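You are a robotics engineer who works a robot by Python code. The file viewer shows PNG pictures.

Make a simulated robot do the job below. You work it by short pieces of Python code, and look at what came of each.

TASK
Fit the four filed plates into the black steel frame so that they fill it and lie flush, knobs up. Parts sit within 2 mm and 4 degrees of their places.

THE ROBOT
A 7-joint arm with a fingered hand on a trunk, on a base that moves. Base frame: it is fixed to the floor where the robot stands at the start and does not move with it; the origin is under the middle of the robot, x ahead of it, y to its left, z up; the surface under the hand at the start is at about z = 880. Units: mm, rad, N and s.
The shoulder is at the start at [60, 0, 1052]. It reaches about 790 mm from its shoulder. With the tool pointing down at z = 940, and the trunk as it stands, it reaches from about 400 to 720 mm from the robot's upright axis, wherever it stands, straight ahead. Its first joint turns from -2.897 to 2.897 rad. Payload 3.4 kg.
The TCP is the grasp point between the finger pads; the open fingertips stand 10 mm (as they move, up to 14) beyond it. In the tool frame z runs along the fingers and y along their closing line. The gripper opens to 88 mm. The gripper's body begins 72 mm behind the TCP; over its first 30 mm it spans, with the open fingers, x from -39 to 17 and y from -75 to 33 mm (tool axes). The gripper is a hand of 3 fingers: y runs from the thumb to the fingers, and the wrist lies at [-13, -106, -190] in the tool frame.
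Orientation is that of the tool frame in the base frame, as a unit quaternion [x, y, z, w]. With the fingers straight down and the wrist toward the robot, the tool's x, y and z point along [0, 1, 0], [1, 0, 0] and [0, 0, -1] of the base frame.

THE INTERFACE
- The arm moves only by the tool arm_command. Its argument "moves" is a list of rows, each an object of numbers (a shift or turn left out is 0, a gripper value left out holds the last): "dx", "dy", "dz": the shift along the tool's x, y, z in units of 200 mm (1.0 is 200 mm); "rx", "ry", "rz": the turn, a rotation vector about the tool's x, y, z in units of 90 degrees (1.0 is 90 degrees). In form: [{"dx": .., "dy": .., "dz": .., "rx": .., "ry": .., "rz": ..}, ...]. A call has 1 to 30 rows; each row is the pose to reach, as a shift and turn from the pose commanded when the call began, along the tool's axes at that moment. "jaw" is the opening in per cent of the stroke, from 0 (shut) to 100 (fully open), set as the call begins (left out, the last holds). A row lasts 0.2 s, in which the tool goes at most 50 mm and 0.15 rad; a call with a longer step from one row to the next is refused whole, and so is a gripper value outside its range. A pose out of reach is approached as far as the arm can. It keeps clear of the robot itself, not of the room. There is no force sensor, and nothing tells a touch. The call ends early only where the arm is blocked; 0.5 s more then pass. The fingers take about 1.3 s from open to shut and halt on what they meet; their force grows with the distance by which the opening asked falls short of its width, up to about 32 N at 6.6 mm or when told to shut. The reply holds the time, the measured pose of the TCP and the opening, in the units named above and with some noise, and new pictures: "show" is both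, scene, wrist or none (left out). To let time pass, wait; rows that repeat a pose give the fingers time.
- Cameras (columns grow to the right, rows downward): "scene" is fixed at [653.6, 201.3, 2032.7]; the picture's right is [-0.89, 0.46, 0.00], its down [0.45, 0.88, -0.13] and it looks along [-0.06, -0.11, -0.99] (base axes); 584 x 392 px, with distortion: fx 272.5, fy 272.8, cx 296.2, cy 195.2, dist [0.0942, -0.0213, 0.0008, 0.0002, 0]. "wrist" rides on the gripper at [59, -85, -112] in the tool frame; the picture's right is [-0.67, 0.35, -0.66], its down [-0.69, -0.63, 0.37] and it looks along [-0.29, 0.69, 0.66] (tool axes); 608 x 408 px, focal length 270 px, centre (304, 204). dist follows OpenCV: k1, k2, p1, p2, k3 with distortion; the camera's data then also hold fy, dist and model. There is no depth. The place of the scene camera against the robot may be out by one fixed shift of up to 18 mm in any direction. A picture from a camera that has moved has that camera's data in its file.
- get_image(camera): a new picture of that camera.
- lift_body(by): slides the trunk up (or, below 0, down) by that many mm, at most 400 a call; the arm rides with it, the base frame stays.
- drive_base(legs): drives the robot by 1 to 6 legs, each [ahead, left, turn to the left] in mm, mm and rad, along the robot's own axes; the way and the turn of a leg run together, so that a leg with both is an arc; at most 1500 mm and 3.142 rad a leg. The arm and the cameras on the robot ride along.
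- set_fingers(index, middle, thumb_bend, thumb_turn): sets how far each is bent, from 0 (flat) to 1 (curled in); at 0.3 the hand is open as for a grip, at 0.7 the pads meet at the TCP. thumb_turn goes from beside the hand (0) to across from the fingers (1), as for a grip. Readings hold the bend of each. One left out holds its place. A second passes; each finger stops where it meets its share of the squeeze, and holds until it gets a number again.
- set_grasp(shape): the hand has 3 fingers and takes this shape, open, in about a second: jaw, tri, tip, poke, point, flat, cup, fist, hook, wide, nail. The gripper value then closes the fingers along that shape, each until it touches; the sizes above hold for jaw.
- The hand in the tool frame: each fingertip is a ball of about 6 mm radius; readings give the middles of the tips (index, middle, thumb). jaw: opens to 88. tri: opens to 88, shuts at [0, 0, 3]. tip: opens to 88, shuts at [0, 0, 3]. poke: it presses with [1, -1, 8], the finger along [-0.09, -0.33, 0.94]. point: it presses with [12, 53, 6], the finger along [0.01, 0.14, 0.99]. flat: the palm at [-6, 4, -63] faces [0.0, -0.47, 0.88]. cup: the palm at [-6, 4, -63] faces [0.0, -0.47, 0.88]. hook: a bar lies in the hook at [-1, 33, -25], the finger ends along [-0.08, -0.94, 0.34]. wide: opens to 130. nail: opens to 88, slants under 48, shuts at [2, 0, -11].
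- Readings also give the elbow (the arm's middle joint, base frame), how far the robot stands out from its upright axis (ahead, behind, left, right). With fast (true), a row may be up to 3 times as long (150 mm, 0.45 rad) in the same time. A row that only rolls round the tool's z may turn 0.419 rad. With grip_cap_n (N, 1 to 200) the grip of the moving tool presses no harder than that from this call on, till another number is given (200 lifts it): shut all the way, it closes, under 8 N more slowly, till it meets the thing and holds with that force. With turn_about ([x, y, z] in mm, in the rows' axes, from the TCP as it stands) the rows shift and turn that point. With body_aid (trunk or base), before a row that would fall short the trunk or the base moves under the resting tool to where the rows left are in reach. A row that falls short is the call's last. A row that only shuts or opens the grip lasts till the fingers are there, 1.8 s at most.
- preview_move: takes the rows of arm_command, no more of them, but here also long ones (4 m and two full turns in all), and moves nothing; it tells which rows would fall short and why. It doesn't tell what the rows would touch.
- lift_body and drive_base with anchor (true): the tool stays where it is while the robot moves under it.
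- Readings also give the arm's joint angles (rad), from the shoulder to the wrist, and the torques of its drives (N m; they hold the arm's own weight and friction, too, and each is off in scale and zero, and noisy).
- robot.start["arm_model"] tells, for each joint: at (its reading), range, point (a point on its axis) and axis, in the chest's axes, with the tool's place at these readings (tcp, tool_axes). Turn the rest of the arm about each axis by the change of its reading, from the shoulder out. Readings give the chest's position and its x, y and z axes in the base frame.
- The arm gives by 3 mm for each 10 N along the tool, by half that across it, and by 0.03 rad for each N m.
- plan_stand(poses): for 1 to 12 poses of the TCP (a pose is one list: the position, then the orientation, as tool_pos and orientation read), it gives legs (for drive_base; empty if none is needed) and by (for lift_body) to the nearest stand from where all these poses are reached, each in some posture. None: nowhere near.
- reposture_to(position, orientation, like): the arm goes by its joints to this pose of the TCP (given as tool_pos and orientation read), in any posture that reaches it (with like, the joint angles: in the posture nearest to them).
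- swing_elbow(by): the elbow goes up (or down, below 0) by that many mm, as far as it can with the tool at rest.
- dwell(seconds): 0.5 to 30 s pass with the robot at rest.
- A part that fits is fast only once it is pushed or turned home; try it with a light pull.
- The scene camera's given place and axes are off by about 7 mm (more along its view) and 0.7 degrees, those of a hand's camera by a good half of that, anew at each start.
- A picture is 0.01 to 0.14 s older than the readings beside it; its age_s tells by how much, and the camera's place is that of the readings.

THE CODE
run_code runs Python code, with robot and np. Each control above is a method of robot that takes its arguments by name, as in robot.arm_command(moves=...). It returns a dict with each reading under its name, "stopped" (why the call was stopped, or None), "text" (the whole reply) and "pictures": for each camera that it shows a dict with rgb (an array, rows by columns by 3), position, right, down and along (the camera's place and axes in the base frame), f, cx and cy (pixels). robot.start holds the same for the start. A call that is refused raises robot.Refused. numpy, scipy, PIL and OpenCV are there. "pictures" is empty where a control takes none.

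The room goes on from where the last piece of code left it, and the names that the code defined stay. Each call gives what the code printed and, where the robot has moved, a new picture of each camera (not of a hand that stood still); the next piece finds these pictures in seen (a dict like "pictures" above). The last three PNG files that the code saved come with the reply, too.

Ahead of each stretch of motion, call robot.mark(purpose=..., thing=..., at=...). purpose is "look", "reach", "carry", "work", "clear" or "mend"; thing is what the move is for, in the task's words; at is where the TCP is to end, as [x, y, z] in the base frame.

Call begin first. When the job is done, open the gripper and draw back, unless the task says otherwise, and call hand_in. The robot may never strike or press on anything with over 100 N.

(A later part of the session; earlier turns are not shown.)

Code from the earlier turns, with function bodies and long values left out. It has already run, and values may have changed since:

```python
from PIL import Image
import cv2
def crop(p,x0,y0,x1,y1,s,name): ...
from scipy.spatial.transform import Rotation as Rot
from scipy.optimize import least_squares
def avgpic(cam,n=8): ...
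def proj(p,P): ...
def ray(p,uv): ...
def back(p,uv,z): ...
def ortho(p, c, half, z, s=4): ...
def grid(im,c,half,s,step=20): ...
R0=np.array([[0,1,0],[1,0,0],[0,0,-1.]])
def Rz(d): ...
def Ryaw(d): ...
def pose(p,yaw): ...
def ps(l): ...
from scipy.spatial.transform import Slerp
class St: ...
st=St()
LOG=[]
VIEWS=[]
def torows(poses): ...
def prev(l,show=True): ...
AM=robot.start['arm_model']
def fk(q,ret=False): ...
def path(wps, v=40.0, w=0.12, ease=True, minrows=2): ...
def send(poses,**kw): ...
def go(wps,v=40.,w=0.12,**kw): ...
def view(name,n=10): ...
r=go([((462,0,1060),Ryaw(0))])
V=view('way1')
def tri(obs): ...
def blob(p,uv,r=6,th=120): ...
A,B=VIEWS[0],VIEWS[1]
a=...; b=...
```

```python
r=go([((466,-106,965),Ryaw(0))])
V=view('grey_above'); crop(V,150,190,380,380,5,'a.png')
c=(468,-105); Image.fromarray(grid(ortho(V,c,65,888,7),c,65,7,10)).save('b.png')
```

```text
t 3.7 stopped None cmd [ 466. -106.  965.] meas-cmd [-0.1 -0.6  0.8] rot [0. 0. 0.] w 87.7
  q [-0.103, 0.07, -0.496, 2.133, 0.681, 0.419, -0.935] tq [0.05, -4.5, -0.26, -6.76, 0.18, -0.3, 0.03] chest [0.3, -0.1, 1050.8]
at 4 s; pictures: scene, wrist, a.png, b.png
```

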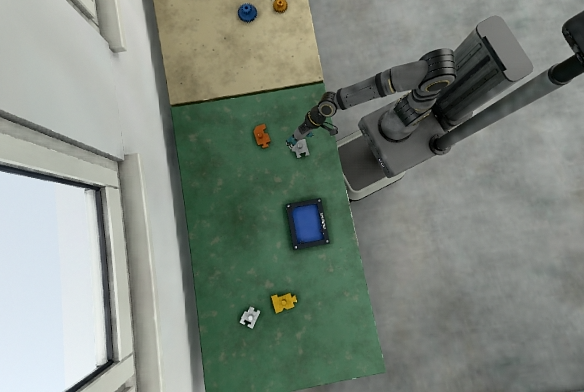

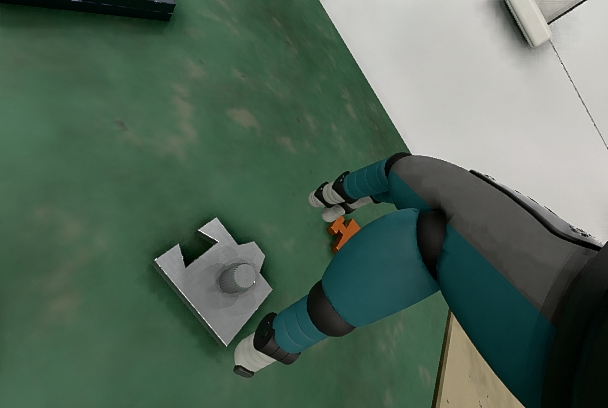

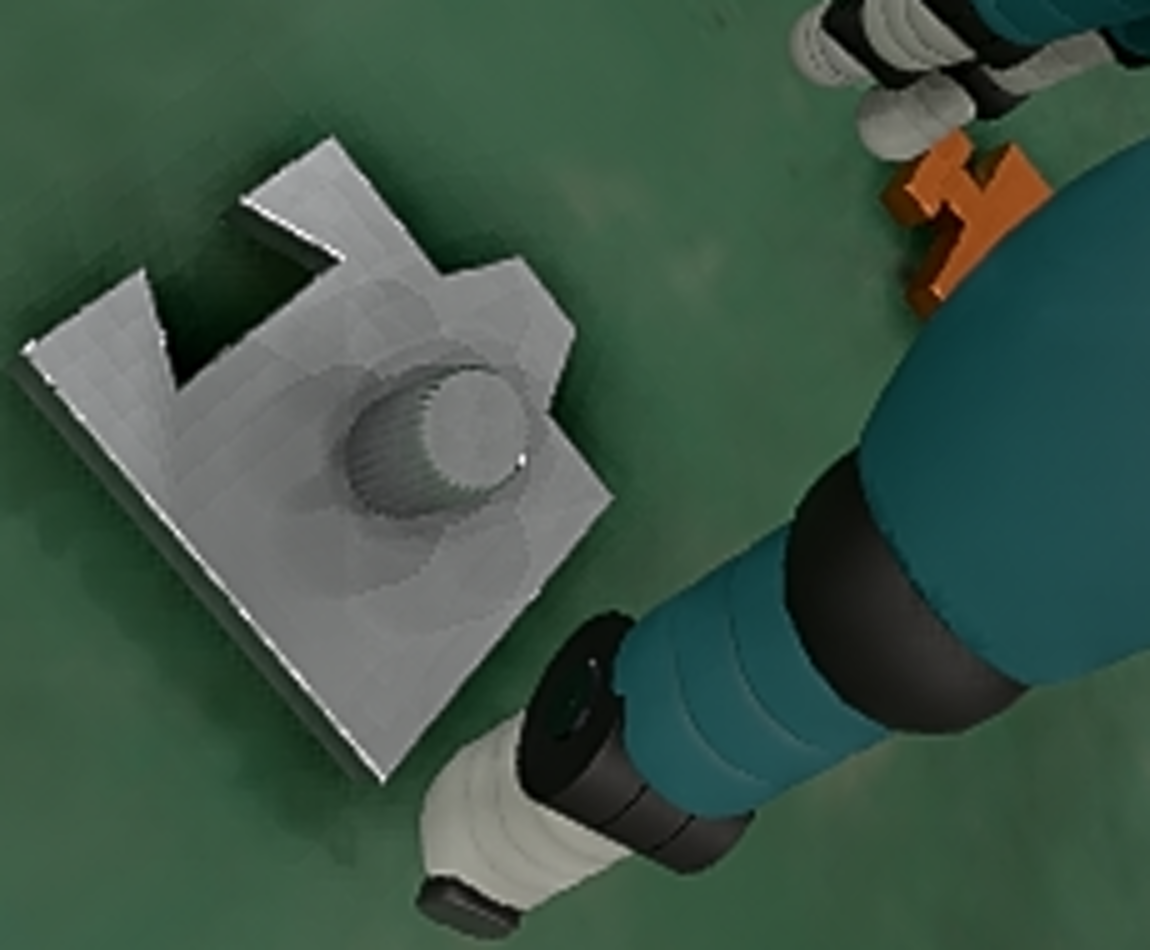

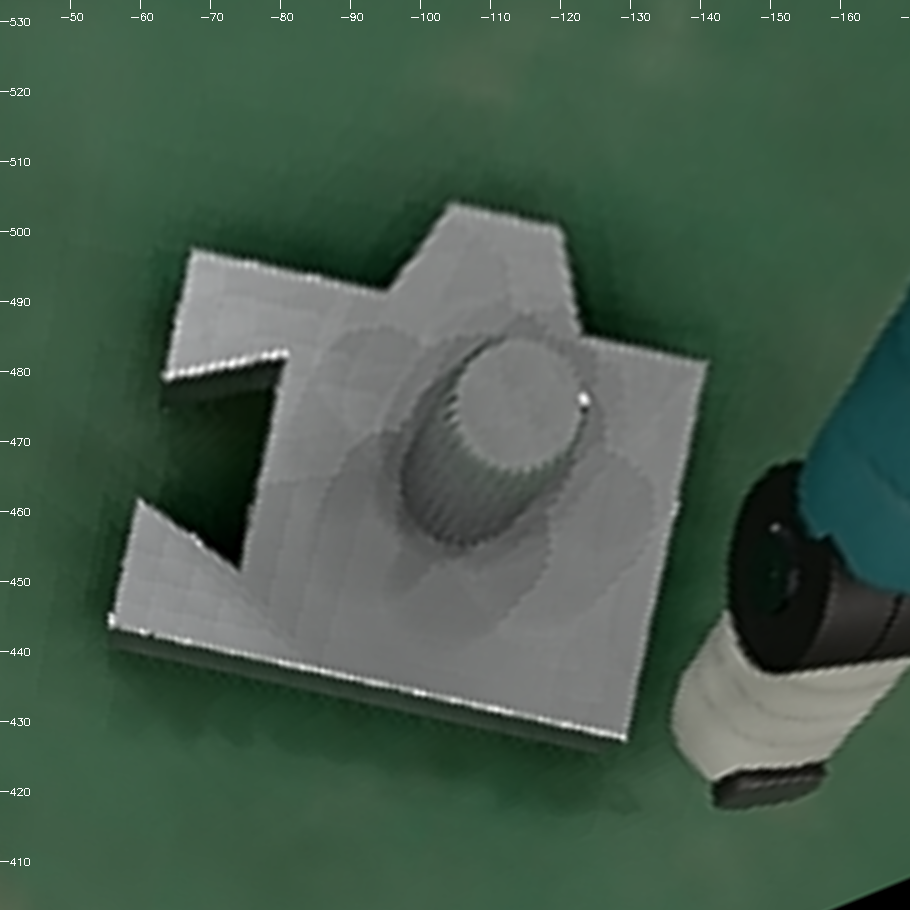

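```python
for V in VIEWS:
    Rm=Rot.from_quat(V['rd']['orientation']).as_matrix(); Rc=np.array([V['right'],V['down'],V['along']]).T
    print(Rm.T@(V['position']-V['rd']['tool_pos']), (Rm.T@Rc).T.round(4).tolist())
V=VIEWS[-1]
Rc0=np.mean([ (Rot.from_quat(v['rd']['orientation']).as_matrix().T@np.array([v['right'],v['down'],v['along']]).T) for v in VIEWS],0)
Rc0=Rot.from_matrix(Rc0).as_matrix()
tc0=np.mean([Rot.from_quat(v['rd']['orientation']).as_matrix().T@(v['position']-v['rd']['tool_pos']) for v in VIEWS],0)
print(tc0)
def toolcam(V,R=None,t=None):
    R=Rc0 if R is None else R; t=tc0 if t is None else t
    return dict(rgb=V['rgb'],position=t,right=R[:,0],down=R[:,1],along=R[:,2],f=V['f'],cx=V['cx'],cy=V['cy'])
def drawballs(V,cam,box,s,name):
    x0,y0,x1,y1=box
    im=cv2.resize(V['rgb'][y0:y1,x0:x1],None,fx=s,fy=s,interpolation=cv2.INTER_CUBIC)
    for t in V['rd']['fingertips']:
        t=np.array(t);d=t-cam['position'];d/=np.linalg.norm(d);a=np.cross(d,[0,0,1]);a/=np.linalg.norm(a);b=np.cross(d,a)
        th=np.linspace(0,6.283,40)[:,None];uv=proj(cam,t+6*(np.cos(th)*a+np.sin(th)*b))
        cv2.polylines(im,[((uv-[x0,y0]+.5)*s).astype(np.int32)],True,(255,0,0),1)
    Image.fromarray(im).save(name)
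drawballs(VIEWS[1],toolcam(V),(290,170,380,240),10,'a.png');drawballs(VIEWS[0],toolcam(V),(220,310,310,390),10,'b.png')
```

```text
[  59.2  -84.8 -111.6] [[-0.6694, 0.3481, -0.6564], [-0.6857, -0.6297, 0.3652], [-0.2861, 0.6944, 0.6602]]
[  61.74044637  -85.74044637 -112.90882666] [[-0.6698, 0.3492, -0.6553], [-0.6856, -0.6297, 0.3652], [-0.2851, 0.694, 0.6613]]
[  60.3  -86.9 -113.5] [[-0.6697, 0.3482, -0.6559], [-0.6858, -0.629, 0.3663], [-0.285, 0.695, 0.66]]
[  60.41348212  -85.81348212 -112.66960889]
at 4 s; pictures: a.png, b.png
```

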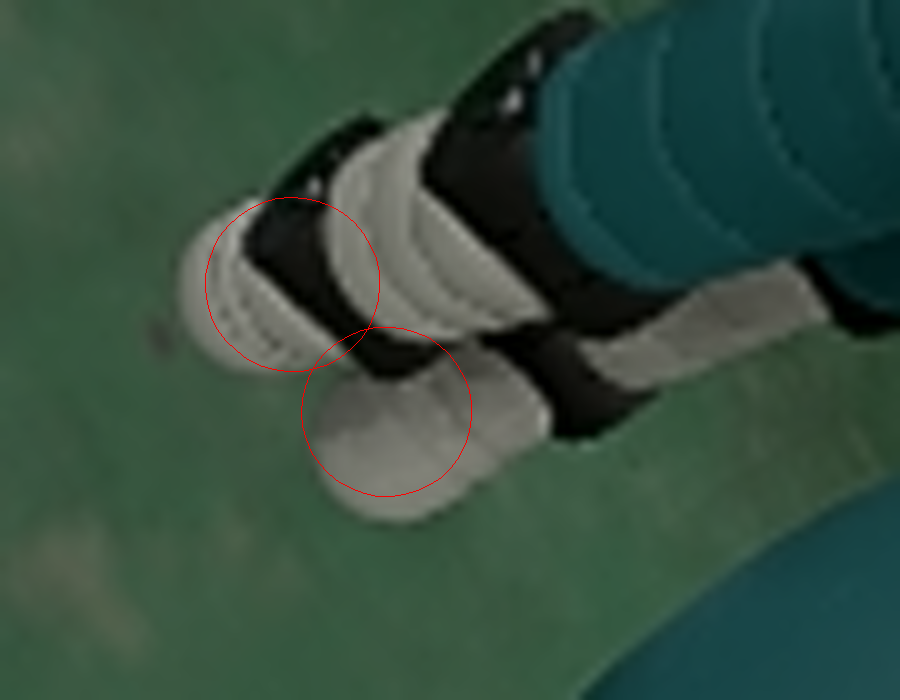

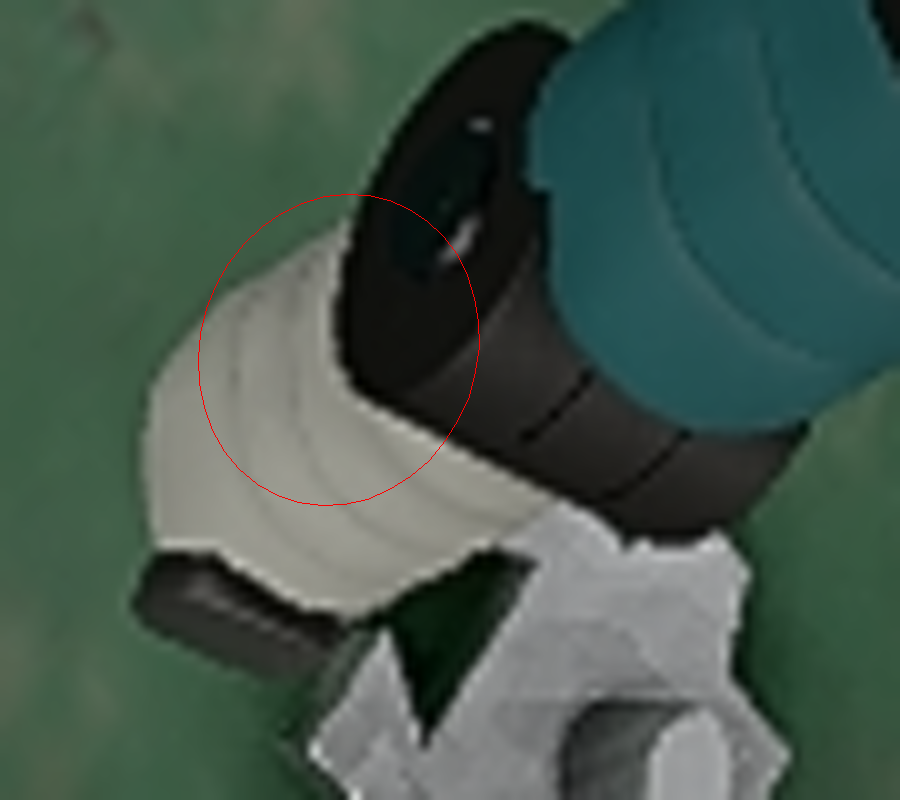

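```python
for V in VIEWS:
    P,R=fk(V['rd']['joint angles']); Cx=np.array(V['rd']['chest axes']).T
    P=Cx@P+V['rd']['chest position']; R=Cx@R
    Rc=np.array([V['right'],V['down'],V['along']]).T
    print(V['name'],'cam-cmd',(V['position']-V['cmdP']).round(2),'fk-cmd',(P-V['cmdP']).round(2),'read-cmd',(V['rd']['tool_pos']-V['cmdP']).round(2),'fkrot',np.degrees(Rot.from_matrix(R@V['cmdR'].T).as_rotvec()).round(2),'camrot',np.degrees(Rot.from_matrix(Rc@Rc0.T@V['cmdR'].T).as_rotvec()).round(2))
print(seen['wrist']['position'],robot.get_image(camera='wrist')['pictures']['wrist']['position'])
def tablemask(p):
    im=cv2.GaussianBlur(p['rgb'],(0,0),1).astype(int); r,g,b=im[...,0],im[...,1],im[...,2]
    m=((g>r+3)&(g>b+9)&(g>45)).astype(np.uint8)
    m=cv2.morphologyEx(m,cv2.MORPH_CLOSE,np.ones((3,3),np.uint8))
    return cv2.erode(m,np.ones((13,13),np.uint8),borderValue=0)
def orthog(p,img,x0,x1,y0,y1,z,s,interp=cv2.INTER_LINEAR):
    X,Y=np.meshgrid(np.arange(x0,x1,1/s),np.arange(y0,y1,1/s),indexing='ij')
    P=np.stack([X,Y,X*0+z],-1); uv=proj(p,P).astype(np.float32)
    uv[((P-p['position'])@p['along'])<10]=-100
    return cv2.remap(img,uv[...,0],uv[...,1],interp)
def feat(p):
    im=p['rgb'].astype(np.float32)+5; return np.log(im[...,0])*1.0-0.5*np.log(im[...,1])
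def matchtex(a,b,z=880,box=(330,1200,-400,800),hw=22,sr=9,step=24):
    s=1.; x0,x1,y0,y1=box; out=[]
    ims=[]
    for p in (a,b):
        m=orthog(p,tablemask(p),*box,z,s,cv2.INTER_NEAREST).astype(np.float32)
        f=orthog(p,feat(p),*box,z,s,cv2.INTER_CUBIC)
        nb=lambda sg: cv2.GaussianBlur(f*m,(0,0),sg)/(cv2.GaussianBlur(m,(0,0),sg)+1e-4)
        ims.append(((nb(1.5)-nb(8))*m,m))
    (fa,ma),(fb,mb)=ims
    for i in range(hw+sr,fa.shape[0]-hw-sr-1,step):
        for j in range(hw+sr,fa.shape[1]-hw-sr-1,step):
            if ma[i-hw:i+hw+1,j-hw:j+hw+1].min()<1 or mb[i-hw-3:i+hw+4,j-hw-3:j+hw+4].min()<1: continue
            X=np.array([x0+i,y0+j,z],float)
            if max(np.linalg.norm(X-a['position']),np.linalg.norm(X-b['position']))>620: continue
            t=fa[i-hw:i+hw+1,j-hw:j+hw+1]
            res=cv2.matchTemplate(fb[i-hw-sr:i+hw+sr+1,j-hw-sr:j+hw+sr+1],t,cv2.TM_CCOEFF_NORMED)
            _,m,_,(lx,ly)=cv2.minMaxLoc(res)
            if m<.88 or min(lx,ly)<1 or max(lx,ly)>2*sr-1: continue
            n=res[ly-1:ly+2,lx-1:lx+2].astype(float)
            g=np.array([n[2,1]-n[0,1],n[1,2]-n[1,0]])/2
            H=np.array([[n[2,1]+n[0,1]-2*n[1,1],(n[2,2]+n[0,0]-n[2,0]-n[0,2])/4],[0,n[1,2]+n[1,0]-2*n[1,1]]]);H[1,0]=H[0,1]
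            if np.linalg.eigvalsh(H).max()>-0.008: continue
            d=np.array([ly-sr,lx-sr])-np.linalg.solve(H,g)
            out.append((proj(a,X),proj(b,X+[d[0],d[1],0]),m))
    return out
MT={}
for i in range(3):
    for j in range(i+1,3):
        MT[i,j]=matchtex(VIEWS[i],VIEWS[j]); print(i,j,len(MT[i,j]))
```

```text
start cam-cmd [-85.7  60.5 112.9] fk-cmd [0.17 0.3  0.19] read-cmd [-0.9  1.3  1.3] fkrot [ 0.09 -0.05 -0.04] camrot [-0.04 -0.01 -0.02]
way1 cam-cmd [-86.1  63.3 114.5] fk-cmd [1.92 1.24 1.19] read-cmd [-0.2  1.4  1.8] fkrot [ 0.02 -0.04  0.02] camrot [-0.06 -0.03  0.01]
grey_above cam-cmd [-87.   59.7 114.3] fk-cmd [ 0.14 -2.08  0.43] read-cmd [-0.1 -0.6  0.8] fkrot [ 0.05 -0.03 -0.08] camrot [ 0.02 -0.04  0.02]
[ 379.   -46.3 1079.3] [ 379.   -46.3 1079.3]
0 1 83
0 2 45
1 2 86
at 4 s; pictures: none, as the robot has not moved
```

```python
def camR(p): return np.array([p['right'],p['down'],p['along']]).T
def mk(V,pos,R,f=None):
    return dict(rgb=V['rgb'],position=pos,right=R[:,0],down=R[:,1],along=R[:,2],f=f or V['f'],cx=V['cx'],cy=V['cy'])
def toolpose_meas(V):
    Rt=camR(V)@Rc0.T; Rt=Rot.from_matrix(Rt).as_matrix()
    P1=V['position']-Rt@tc0; P2=np.array(V['rd']['tool_pos'])
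    return (P1+P2)/2,Rt
def corr(V,he,d,f=None):
    P,Rt=toolpose_meas(V)
    Rt=Rot.from_rotvec(np.radians(d[3:])).as_matrix()@Rt; P=P+d[:3]
    return mk(V,P+Rt@(tc0+he[:3]),Rt@Rot.from_rotvec(np.radians(he[3:])).as_matrix()@Rc0,f)
def ba(MT,n,fsig=1.0,rs=0.1):
    def unpack(x): return x[:6],x[6],x[7],x[8:].reshape(n,6)
    def res(x):
        he,z,f,D=unpack(x); cams=[corr(VIEWS[i],he,D[i],f) for i in range(n)]
        r=[he[:3]/2.5,he[3:]/.3,[(z-880)/4,(f-269.5)/fsig],(D[:,:3]/.7).ravel(),(D[:,3:]/rs).ravel()]
        for (i,j),m in MT.items():
            if not m: continue
            a=np.array([q[0] for q in m]);b=np.array([q[1] for q in m])
            e=(back(cams[i],a,z)-back(cams[j],b,z))[:,:2]/.4
            r.append((e/np.sqrt(np.sqrt(1+e**2/2))).ravel())
        return np.concatenate(r)
    s=least_squares(res,np.r_[np.zeros(6),880,269.5,np.zeros(6*n)])
    he,z,f,D=unpack(s.x); cov=np.linalg.inv(s.jac.T@s.jac)
    print('he',he.round(2),'z',z.round(2),'f',f.round(2),'sd',np.sqrt(np.diag(cov))[:8].round(2),'rms',np.sqrt(np.mean(s.fun[8+6*n:]**2))*.4); print(D.round(2))
    return he,z,f,D
he,zt,ff,D=ba(MT,3,3)
he,zt,ff,D=ba(MT,3,.01)
```

```text
he [-0.01 -0.    0.88  0.1  -0.06  0.03] z 882.26 f 269.3 sd [2.5  2.5  2.14 0.15 0.1  0.26 2.25 1.48] rms 0.1325599655771623
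[[-0.46  0.14 -0.14 -0.01  0.02 -0.02]
 [ 0.86 -0.15  0.02  0.01 -0.01  0.03]
 [-0.4   0.01  0.05 -0.   -0.   -0.01]]
he [-0.01 -0.    0.88  0.08 -0.07  0.05] z 882.26 f 269.5 sd [2.5  2.5  2.14 0.11 0.09 0.21 2.25 0.01] rms 0.13255895177462731
[[-0.49  0.14 -0.14 -0.01  0.02 -0.02]
 [ 0.86 -0.16  0.02  0.01 -0.01  0.02]
 [-0.37  0.02  0.05 -0.   -0.   -0.01]]
at 4 s; pictures: none, as the robot has not moved
```

```python
from scipy.ndimage import map_coordinates
def profiles(img,uv,nrm,R=3.,tw=1.0):
    s=np.arange(-R-1,R+1.01,.25); tan=np.stack([-nrm[:,1],nrm[:,0]],1)
    acc=0
    for t in (-tw,-tw/2,0,tw/2,tw):
        P=uv[:,None,:]+s[None,:,None]*nrm[:,None,:]+t*tan[:,None,:]
        acc=acc+cv2.remap(img,P[...,0].astype(np.float32),P[...,1].astype(np.float32),cv2.INTER_CUBIC,borderMode=cv2.BORDER_REPLICATE)
    return s,acc/5
def findedge(img,uv,nrm,R=3.,sign=0,th=8):
    # sign -1: brightness falls along nrm ; +1 rises ; 0 any colour change
    s,pr=profiles(img,uv,nrm,R)
    d=pr[:,4:]-pr[:,:-4]; sc=s[2:-2]
    g=np.linalg.norm(d,axis=2)/1.732
    if np.any(sign): g=g*(np.sign(d.sum(2))==np.asarray(sign).reshape(-1,1))
    k=(g*(np.abs(sc)<=R)*np.exp(-(sc/(2*R))**2)).argmax(1); k=np.clip(k,1,len(sc)-2); i=np.arange(len(k))
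    a,b,c=g[i,k-1],g[i,k],g[i,k+1]
    off=sc[k]+.25*np.clip(.5*(a-c)/np.minimum(a-2*b+c,-1e-6),-1,1)
    ok=(b>th)&(b>=a)&(b>=c)&(uv[:,0]>4)&(uv[:,0]<603)&(uv[:,1]>4)&(uv[:,1]<403)
    return off,ok,b
def overlay(cam,polys,box,s,name=None,pts=None):
    x0,y0,x1,y1=box
    im=cv2.resize(cam['rgb'][y0:y1,x0:x1],None,fx=s,fy=s,interpolation=cv2.INTER_CUBIC)
    for P,col in polys:
        uv=proj(cam,P); cv2.polylines(im,[(((uv-[x0,y0]+.5)*s-.5)*16).astype(np.int32)],True,col,1,cv2.LINE_AA,4)
    if pts is not None:
        for q in pts: cv2.circle(im,tuple((((q-[x0,y0]+.5)*s-.5)).round().astype(int).tolist()),1,(0,255,255),-1)
    if name: Image.fromarray(im).save(name)
    return im
def fitlines(cam,verts,z,sign=-1,R=(3,2,1.5),trim=1.2,skip=()):
    # verts CCW seen from above (world xy); each edge refit separately, on the plane z
    img=cam['rgb'].astype(np.float32); verts=np.array(verts,float); n=len(verts)
    for Rr in R:
        lines=[];info=[]
        for i in range(n):
            a,b=verts[i],verts[(i+1)%n];L=np.linalg.norm(b-a);t=(b-a)/L;no=np.array([t[1],-t[0]])
            ss=np.arange(trim,L-trim,.6);P=np.c_[a+ss[:,None]*t,np.full(len(ss),z)]
            uv=proj(cam,P);tt=proj(cam,P+np.r_[t,0]*.1)-uv;tt/=np.linalg.norm(tt,axis=1)[:,None];nn=np.stack([tt[:,1],-tt[:,0]],1)
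            nn*=np.sign(((proj(cam,P+np.r_[no,0]*.1)-uv)*nn).sum(1))[:,None]
            off,ok,g=findedge(img,uv,nn,Rr,sign)
            if ok.sum()<4 or i in skip: lines.append((a,t));info.append((0,0));continue
            Q=back(cam,uv+off[:,None]*nn,z)[ok,:2]
            x=(Q-a)@t;y=(Q-a)@no
            s=least_squares(lambda p:p[0]+p[1]*(x-L/2)-y,[np.median(y),0],loss='cauchy',f_scale=.15).x
            d=t+s[1]*no;lines.append((a+t*L/2+no*s[0],d/np.linalg.norm(d)));info.append((int(ok.sum()),round(float(np.median(np.abs(s[0]+s[1]*(x-L/2)-y))),2)))
        nv=[]
        for i in range(n):
            (p,d),(q,e)=lines[i-1],lines[i]; k=np.linalg.solve(np.array([d,-e]).T,q-p); nv.append(p+k[0]*d)
        verts=np.array(nv)
    return verts,info
def circ(c,r,z,n=48):
    th=np.linspace(0,2*np.pi,n,endpoint=False); return np.c_[c[0]+r*np.cos(th),c[1]+r*np.sin(th),np.full(n,z)]
def withz(v,z): return np.c_[v,np.full(len(v),z)]
cam=corr(VIEWS[2],he,D[2],ff)
px=np.array([(22,350),(384,783),(613,497),(549,411),(577,330),(521,256),(443,274),(333,136),(240,201),(342,261),(178,392),(144,267)])/5+[150,190]-.5
ztop=zt+8
gv,info=fitlines(cam,back(cam,px,ztop)[:,:2],ztop); print(info)
def rot2(d): return Rz(d)[:2,:2]
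ang=np.degrees(np.arctan2(*(gv[1]-gv[0])[::-1])); print(ang)
print(((gv-gv[1])@rot2(ang)).round(2))
kt=np.array([476,428])/5+[150,190]-.5
for h in (20,22,24): print(h,back(cam,kt,ztop+h))
k=back(cam,kt,ztop+22)
overlay(cam,[(withz(gv,ztop),(255,0,0)),(withz(gv,zt),(255,255,0)),(circ(k,8,ztop+22),(255,0,0)),(circ(k,8,ztop),(255,0,0))],(145,208,285,355),7,'a.png');
```

```text
[(119, 0.03), (87, 0.04), (27, 0.03), (22, 0.02), (23, 0.03), (21, 0.06), (42, 0.03), (28, 0.05), (25, 0.03), (44, 0.08), (24, 0.04), (26, 0.04)]
-102.47055680143826
[[-74.08   0.  ]
 [  0.     0.  ]
 [ -0.22  54.18]
 [-18.32  54.26]
 [-24.34  68.25]
 [-39.98  68.38]
 [-46.22  54.22]
 [-74.23  54.22]
 [-74.19  35.33]
 [-58.15  42.3 ]
 [-58.11  11.74]
 [-74.1   18.65]]
20 [ 463.04915039 -105.83344142  910.25777242]
22 [ 462.0486178  -105.12300442  912.25777242]
24 [ 461.04808521 -104.41256743  914.25777242]
at 4 s; pictures: a.png
```

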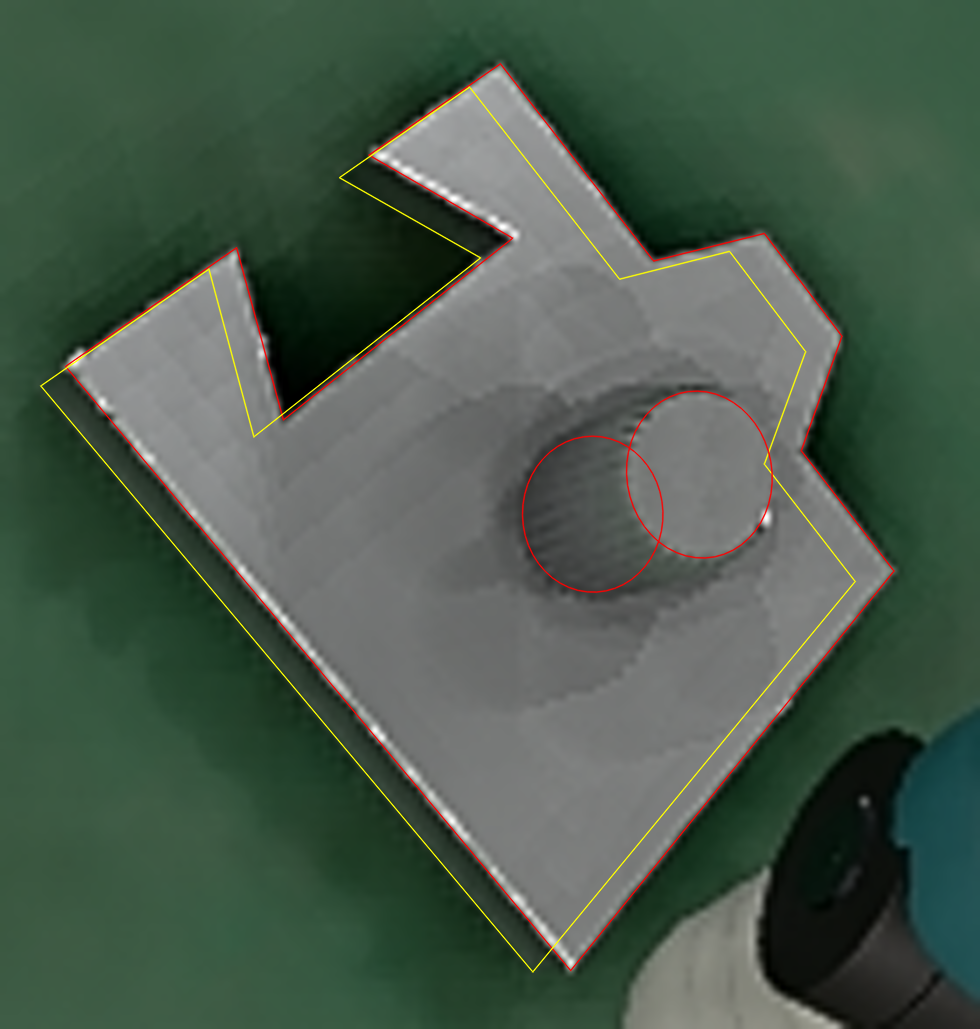

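```python
GREY=((gv-gv[1])@rot2(ang)); GREYK=(k[:2]-gv[1])@rot2(ang); print(GREYK)
grey_w=(gv[1].copy(),ang)
r=go([((463,-103.5,935),Ryaw(0)),((463,-103.3,909),Ryaw(0))],v=14,jaw=38)
print(r['fingertips'],r['bend'])
V=view('grey_low'); crop(V,190,170,400,380,5,'a.png')
```

```text
[-30.19037141  30.21225962]
t 5.5 stopped None cmd [ 463.  -103.3  909. ] meas-cmd [-1.5 -0.4  0.3] rot [-0.16  0.    0.  ] w 33.2
  q [0.012, 0.192, -0.377, 2.208, 1.143, 0.312, -1.395] tq [-0.15, -5.57, -0.19, -5.61, 0.13, -0.09, 0.03] chest [0.3, -0.1, 1050.8]
[[5.2, 21.9, 3.4], [-8.8, 23.4, 2.8], [0.5, -22.5, 2.1]] [0.55, 0.55, 0.56, 1.0]
at 5 s; pictures: scene, wrist, a.png
```

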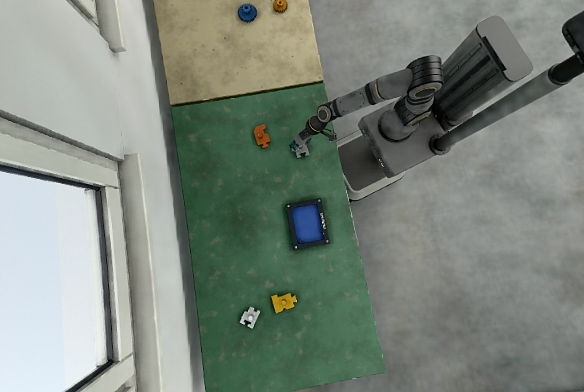

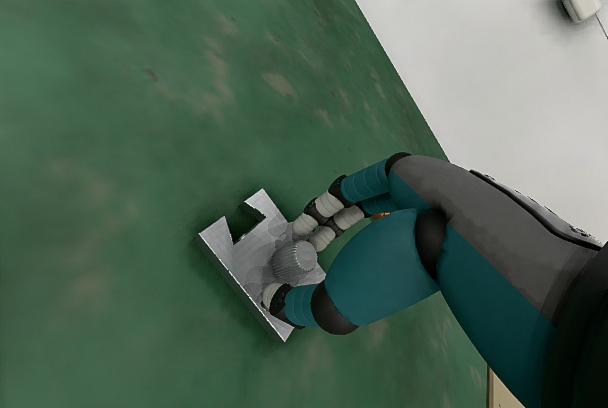

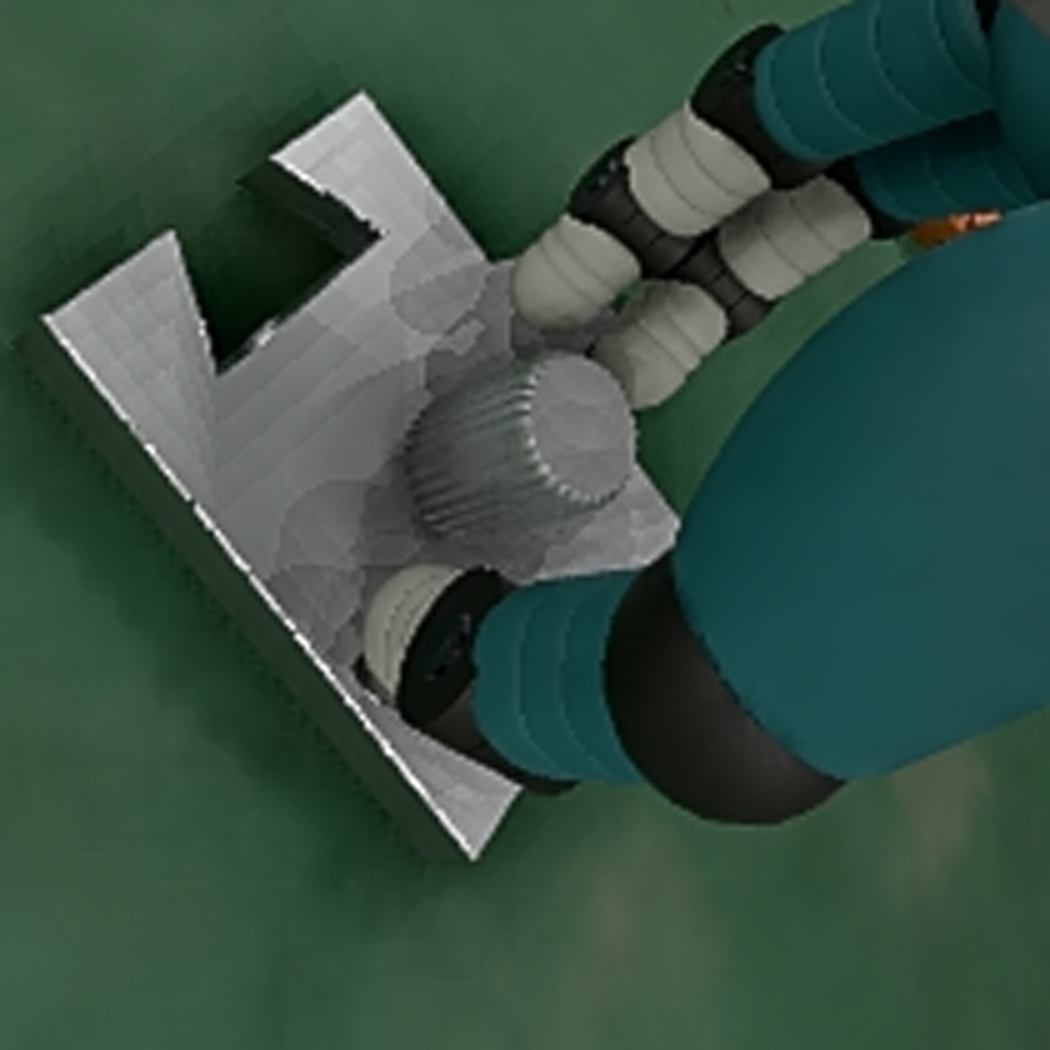

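```python
def polysamples(v,z,trim=1.2,ds=.7,sign=-1,edges=None,outward=1):
    out=[];n=len(v)
    for i in range(n):
        if edges is not None and i not in edges: continue
        a,b=v[i],v[(i+1)%n];L=np.linalg.norm(b-a);t=(b-a)/L;no=np.array([t[1],-t[0]])*outward
        for s in np.arange(trim,L-trim,ds): out.append(np.r_[a+s*t,z,t,0,no,0,sign,i])
    return np.array(out)
def measure(cam,S,R,t,Rr,mask=None,th=8):
    img=cam['rgb'].astype(np.float32)
    P=S[:,:3]@R.T+t;T=S[:,3:6]@R.T;N=S[:,6:9]@R.T
    uv=proj(cam,P);tt=proj(cam,P+T*.1)-uv;tt/=np.linalg.norm(tt,axis=1)[:,None];nn=np.stack([tt[:,1],-tt[:,0]],1)
    nn*=np.sign(((proj(cam,P+N*.1)-uv)*nn).sum(1))[:,None]
    off,ok,g=findedge(img,uv,nn,Rr,S[:,9],th)
    ok&=((P-cam['position'])@cam['along'])>20
    if mask is not None:
        ij=np.clip(uv.round().astype(int),0,[607,407]); ok&=mask[ij[:,1],ij[:,0]]==0
    return uv+off[:,None]*nn,nn,ok
def posefit(cam,S,R,t,mask=None,Rs=(4,2.5,1.5,1.5),dof=(1,1,1,1,1,1),prior=None,th=8,verbose=True):
    # dof: x y z rx ry rz in cam's world ; prior: sigmas about the start
    R_,t_=R.copy(),t.copy(); idx=np.nonzero(dof)[0]; x=np.zeros(len(idx))
    def app(x):
        d=np.zeros(6);d[idx]=x; return Rot.from_rotvec(np.radians(d[3:])).as_matrix()@R,t+d[:3]
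    for Rr in Rs:
        q,nn,ok=measure(cam,S,R_,t_,Rr,mask,th)
        def res(x):
            a,b=app(x); e=((proj(cam,S[ok,:3]@a.T+b)-q[ok])*nn[ok]).sum(1)
            c=.12*Rr+.05; e=np.sign(e)*c*np.sqrt(np.log1p((e/c)**2))/.5
            return e if prior is None else np.r_[e,x/np.array(prior)[idx]]
        s=least_squares(res,x); x=s.x; R_,t_=app(x)
    e=((proj(cam,S[ok,:3]@R_.T+t_)-q[ok])*nn[ok]).sum(1)
    sd=np.sqrt(np.diag(np.linalg.pinv(s.jac.T@s.jac)))
    if verbose: print('  n',ok.sum(),'med',np.median(np.abs(e)).round(3),'sd',sd.round(2),'edges',{int(i):(int((S[ok,10]==i).sum()),round(float(np.median(e[S[ok,10]==i])),2)) for i in np.unique(S[ok,10])})
    return R_,t_,q[ok]
def pmask(polys,d=2):
    m=np.zeros((408,608),np.uint8)
    for p in polys: cv2.fillPoly(m,[cv2.convexHull(np.round(p).astype(np.int32))] if isinstance(p,np.ndarray) else [np.round(p).astype(np.int32)],1)
    return cv2.dilate(m,np.ones((2*d+1,2*d+1),np.uint8))
def knobpoly(cam,R,t,r=9,h=22): return proj(cam,np.r_[circ((0,0),r,0),circ((0,0),r,h)]@R.T+t)
def eul(R): return Rot.from_matrix(R).as_euler('ZYX',degrees=True).round(2)
GREYc=np.array([[-74.15,0],[0,0],[0,54.2],[-18.2,54.2],[-24.25,68.3],[-39.9,68.3],[-46.15,54.2],[-74.15,54.2],[-74.15,35.35],[-58.1,42.35],[-58.1,11.7],[-74.15,18.7]])
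GK=np.array([-30.1,30.3])
PL={'grey':GREYc-GK}
V=VIEWS[-1]; cam=corr(V,he,np.zeros(6),ff)
HAND38=[[(260,290),(275,280),(318,282),(335,255),(315,250),(290,230),(303,205),(340,172),(400,150),(607,240),(607,407),(470,407),(435,295),(345,337),(300,331),(262,310)]]
Rg=Rz(grey_w[1]); tg=np.r_[grey_w[0]+rot2(grey_w[1])@GK,ztop]
Sg=polysamples(PL['grey'],0)
R1,t1,q=posefit(cam,Sg,Rg,tg,pmask(HAND38+[knobpoly(cam,Rg,tg)]))
print(tg,t1,eul(R1))
P,Rt=toolpose_meas(V); print('knob base in tool',Rt.T@(t1-P))
balls=[]
for t in V['rd']['fingertips']:
    t=P+Rt@np.array(t);d=t-cam['position'];d/=np.linalg.norm(d);a=np.cross(d,[0,0,1]);a/=np.linalg.norm(a);b=np.cross(d,a)
    th=np.linspace(0,6.283,40)[:,None];balls.append((t+6*(np.cos(th)*a+np.sin(th)*b),(0,0,255)))
overlay(cam,balls+[(withz(PL['grey'],0)@R1.T+t1,(255,0,0)),(withz(PL['grey'],-8)@R1.T+t1,(255,255,0)),(circ((0,0),8,22)@R1.T+t1,(255,0,0)),(circ((0,0),9,0)@R1.T+t1,(255,0,0))],(190,180,360,350),7,'a.png');
```

```text
n 281 med 0.055 sd [0.11 0.05 0.16 0.23 0.14 0.12] edges {0: (100, -0.0), 1: (10, 0.04), 2: (6, -0.11), 5: (4, 0.25), 6: (37, 0.04), 7: (23, -0.03), 8: (21, 0.07), 9: (37, 0.04), 10: (21, 0.04), 11: (22, 0.0)}
[ 462.11477352 -105.23019019  890.25777242] [ 462.60366207 -105.87451777  890.34127843] [-1.0226e+02  4.0000e-01 -8.0000e-02]
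knob base in tool [-2.53199148  0.5257203  18.66582212]
at 5 s; pictures: a.png
```

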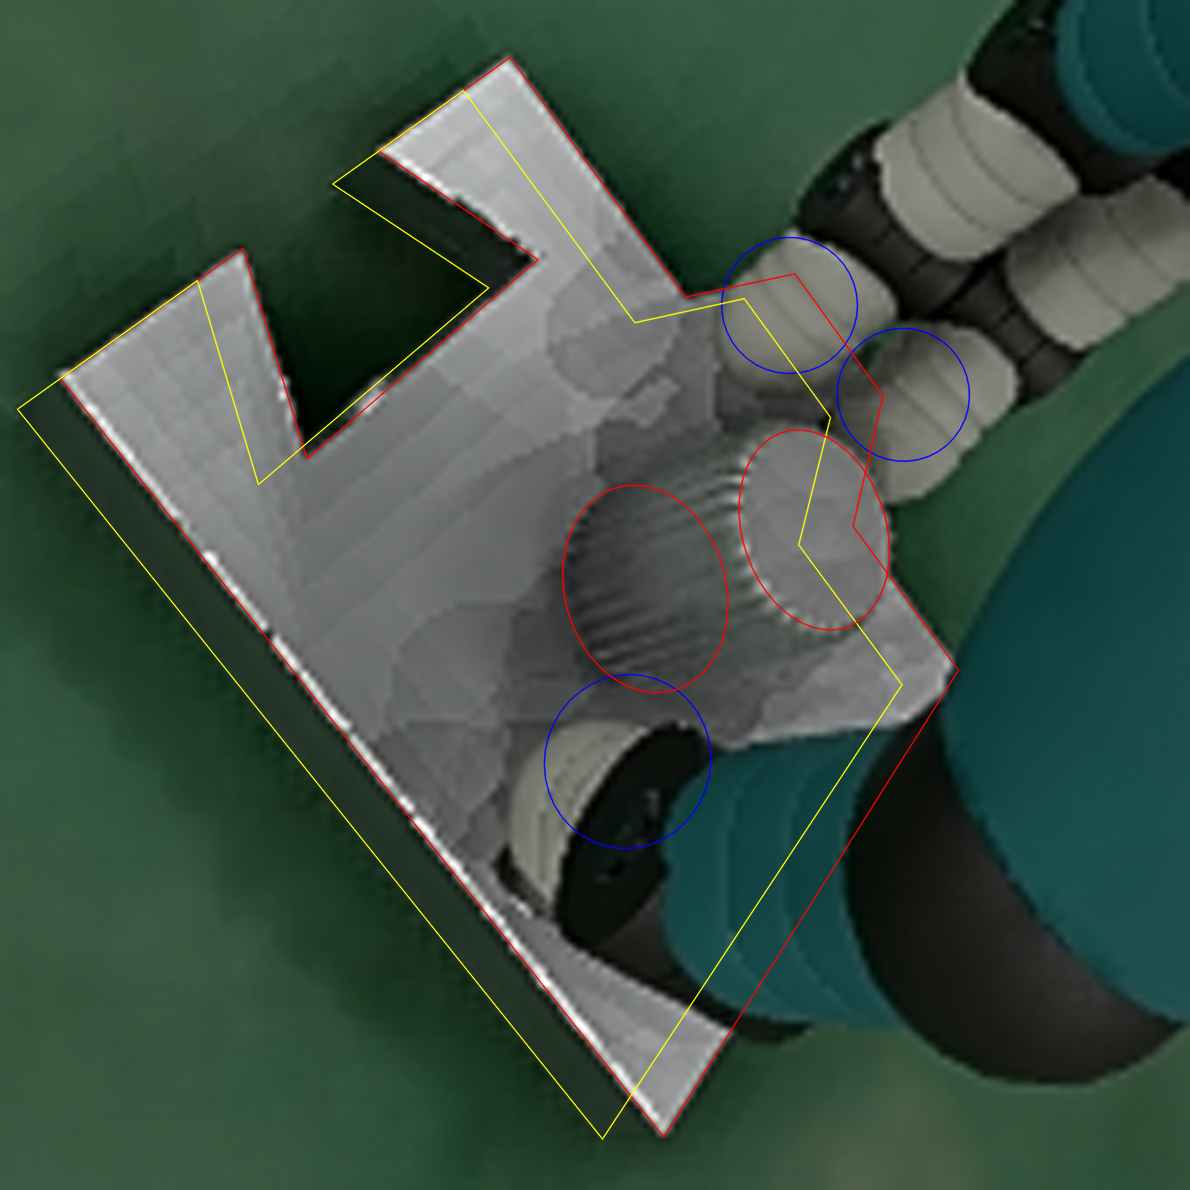

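```python
r=go([((464,-102.3,905),Ryaw(0))],v=5)
r=send([(st.P,st.R)],jaw=0)
print(r['fingertips'],r['bend'])
V=view('grey_grip'); crop(V,190,170,400,380,5,'a.png')
```

```text
t 6.4 stopped None cmd [ 464.  -102.3  905. ] meas-cmd [-0.6  0.   0.5] rot [-0.08 -0.08  0.  ] w 33.2
  q [0.019, 0.204, -0.367, 2.206, 1.175, 0.307, -1.421] tq [-0.06, -5.2, -0.29, -6.21, 0.15, -0.08, 0.03] chest [0.4, -0.1, 1050.8]
t 8.5 stopped None cmd [ 464.  -102.3  905. ] meas-cmd [-0.4  0.   0.3] rot [-0.08 -0.08  0.  ] w 10.6
  q [0.019, 0.204, -0.365, 2.206, 1.176, 0.307, -1.422] tq [-0.29, -5.72, -0.86, -5.72, 0.01, -0.03, 0.1] chest [0.4, -0.1, 1050.8]
[[4.7, 6.0, 1.0], [-9.2, 10.2, 0.2], [-0.1, 0.6, -1.1]] [0.71, 0.7, 0.68, 1.0]
at 8 s; pictures: scene, wrist, a.png
```

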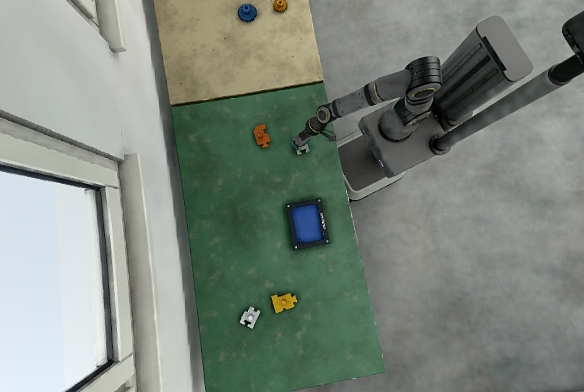

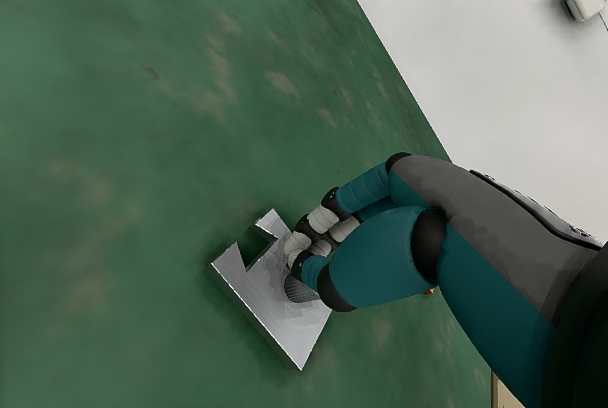

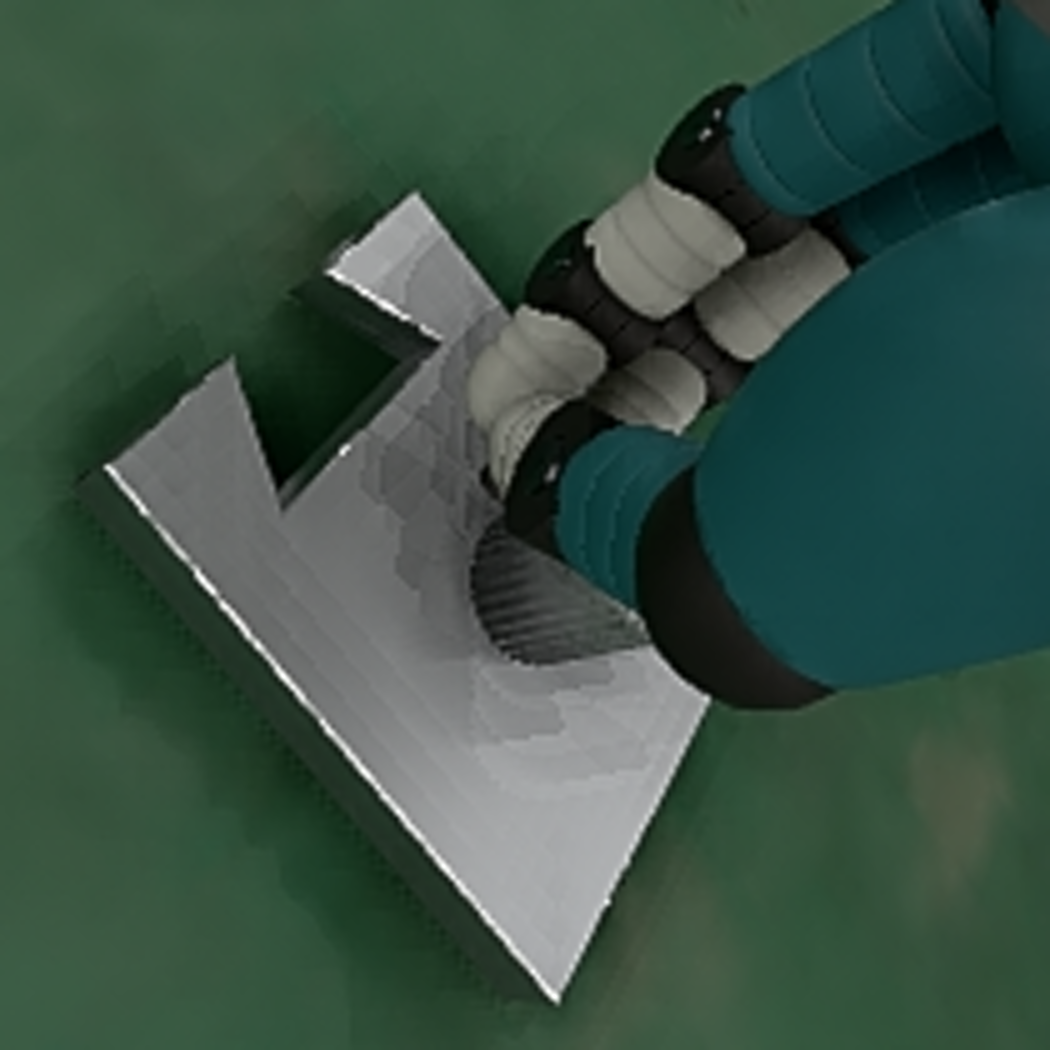

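```python
V=VIEWS[-1]; cam=corr(V,he,np.zeros(6),ff)
def pnp(cam,X,uv,R,t):
    def res(x): return (proj(cam,X@(Rot.from_rotvec(x[3:]).as_matrix()@R).T+t+x[:3])-uv).ravel()
    s=least_squares(res,np.zeros(6)); return Rot.from_rotvec(s.x[3:]).as_matrix()@R,t+s.x[:3]
uv=np.array([(104,464),(556,1003),(416,191),(328,271),(442,342),(283,514),(232,355)])/5+[190,170]-.5
Ra,ta=pnp(cam,withz(PL['grey'][[0,1,7,8,9,10,11]],0),uv,R1,t1)
HAND0=[[(281,250),(295,220),(322,188),(340,172),(400,150),(607,240),(607,407),(470,407),(435,295),(345,315),(325,306),(290,278)]]
R2,t2,q=posefit(cam,Sg,Ra,ta,pmask(HAND0+[knobpoly(cam,Ra,ta)]))
P,Rt=toolpose_meas(V); print(t2,eul(R2),'knob base in tool',Rt.T@(t2-P))
def ballpolys(V,cam):
    P,Rt=toolpose_meas(V);balls=[]
    for t in V['rd']['fingertips']:
        t=P+Rt@np.array(t);d=t-cam['position'];d/=np.linalg.norm(d);a=np.cross(d,[0,0,1]);a/=np.linalg.norm(a);b=np.cross(d,a)
        th=np.linspace(0,6.283,40)[:,None];balls.append((t+6*(np.cos(th)*a+np.sin(th)*b),(0,0,255)))
    return balls
def platepolys(n,R,t): return [(withz(PL[n],0)@R.T+t,(255,0,0)),(withz(PL[n],-8)@R.T+t,(255,255,0)),(circ((0,0),8,22)@R.T+t,(255,0,0)),(circ((0,0),9,0)@R.T+t,(255,0,0))]
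overlay(cam,ballpolys(V,cam)+platepolys('grey',R2,t2),(200,190,380,380),6,'a.png');
crop(V,270,200,370,310,10,'b.png')
crop(VIEWS[-2],250,195,360,325,9,'c.png')
```

```text
n 303 med 0.066 sd [0.1  0.08 0.13 0.19 0.17 0.1 ] edges {0: (100, 0.0), 1: (54, -0.01), 6: (21, -0.0), 7: (24, -0.07), 8: (21, 0.02), 9: (38, 0.0), 10: (21, 0.06), 11: (24, 0.09)}
[ 456.12452567 -118.01110008  890.08139919] [-1.0101e+02  1.0000e-02 -2.0000e-02] knob base in tool [-15.51735576  -7.792904    15.07025028]
at 8 s; pictures: a.png, b.png, c.png
```

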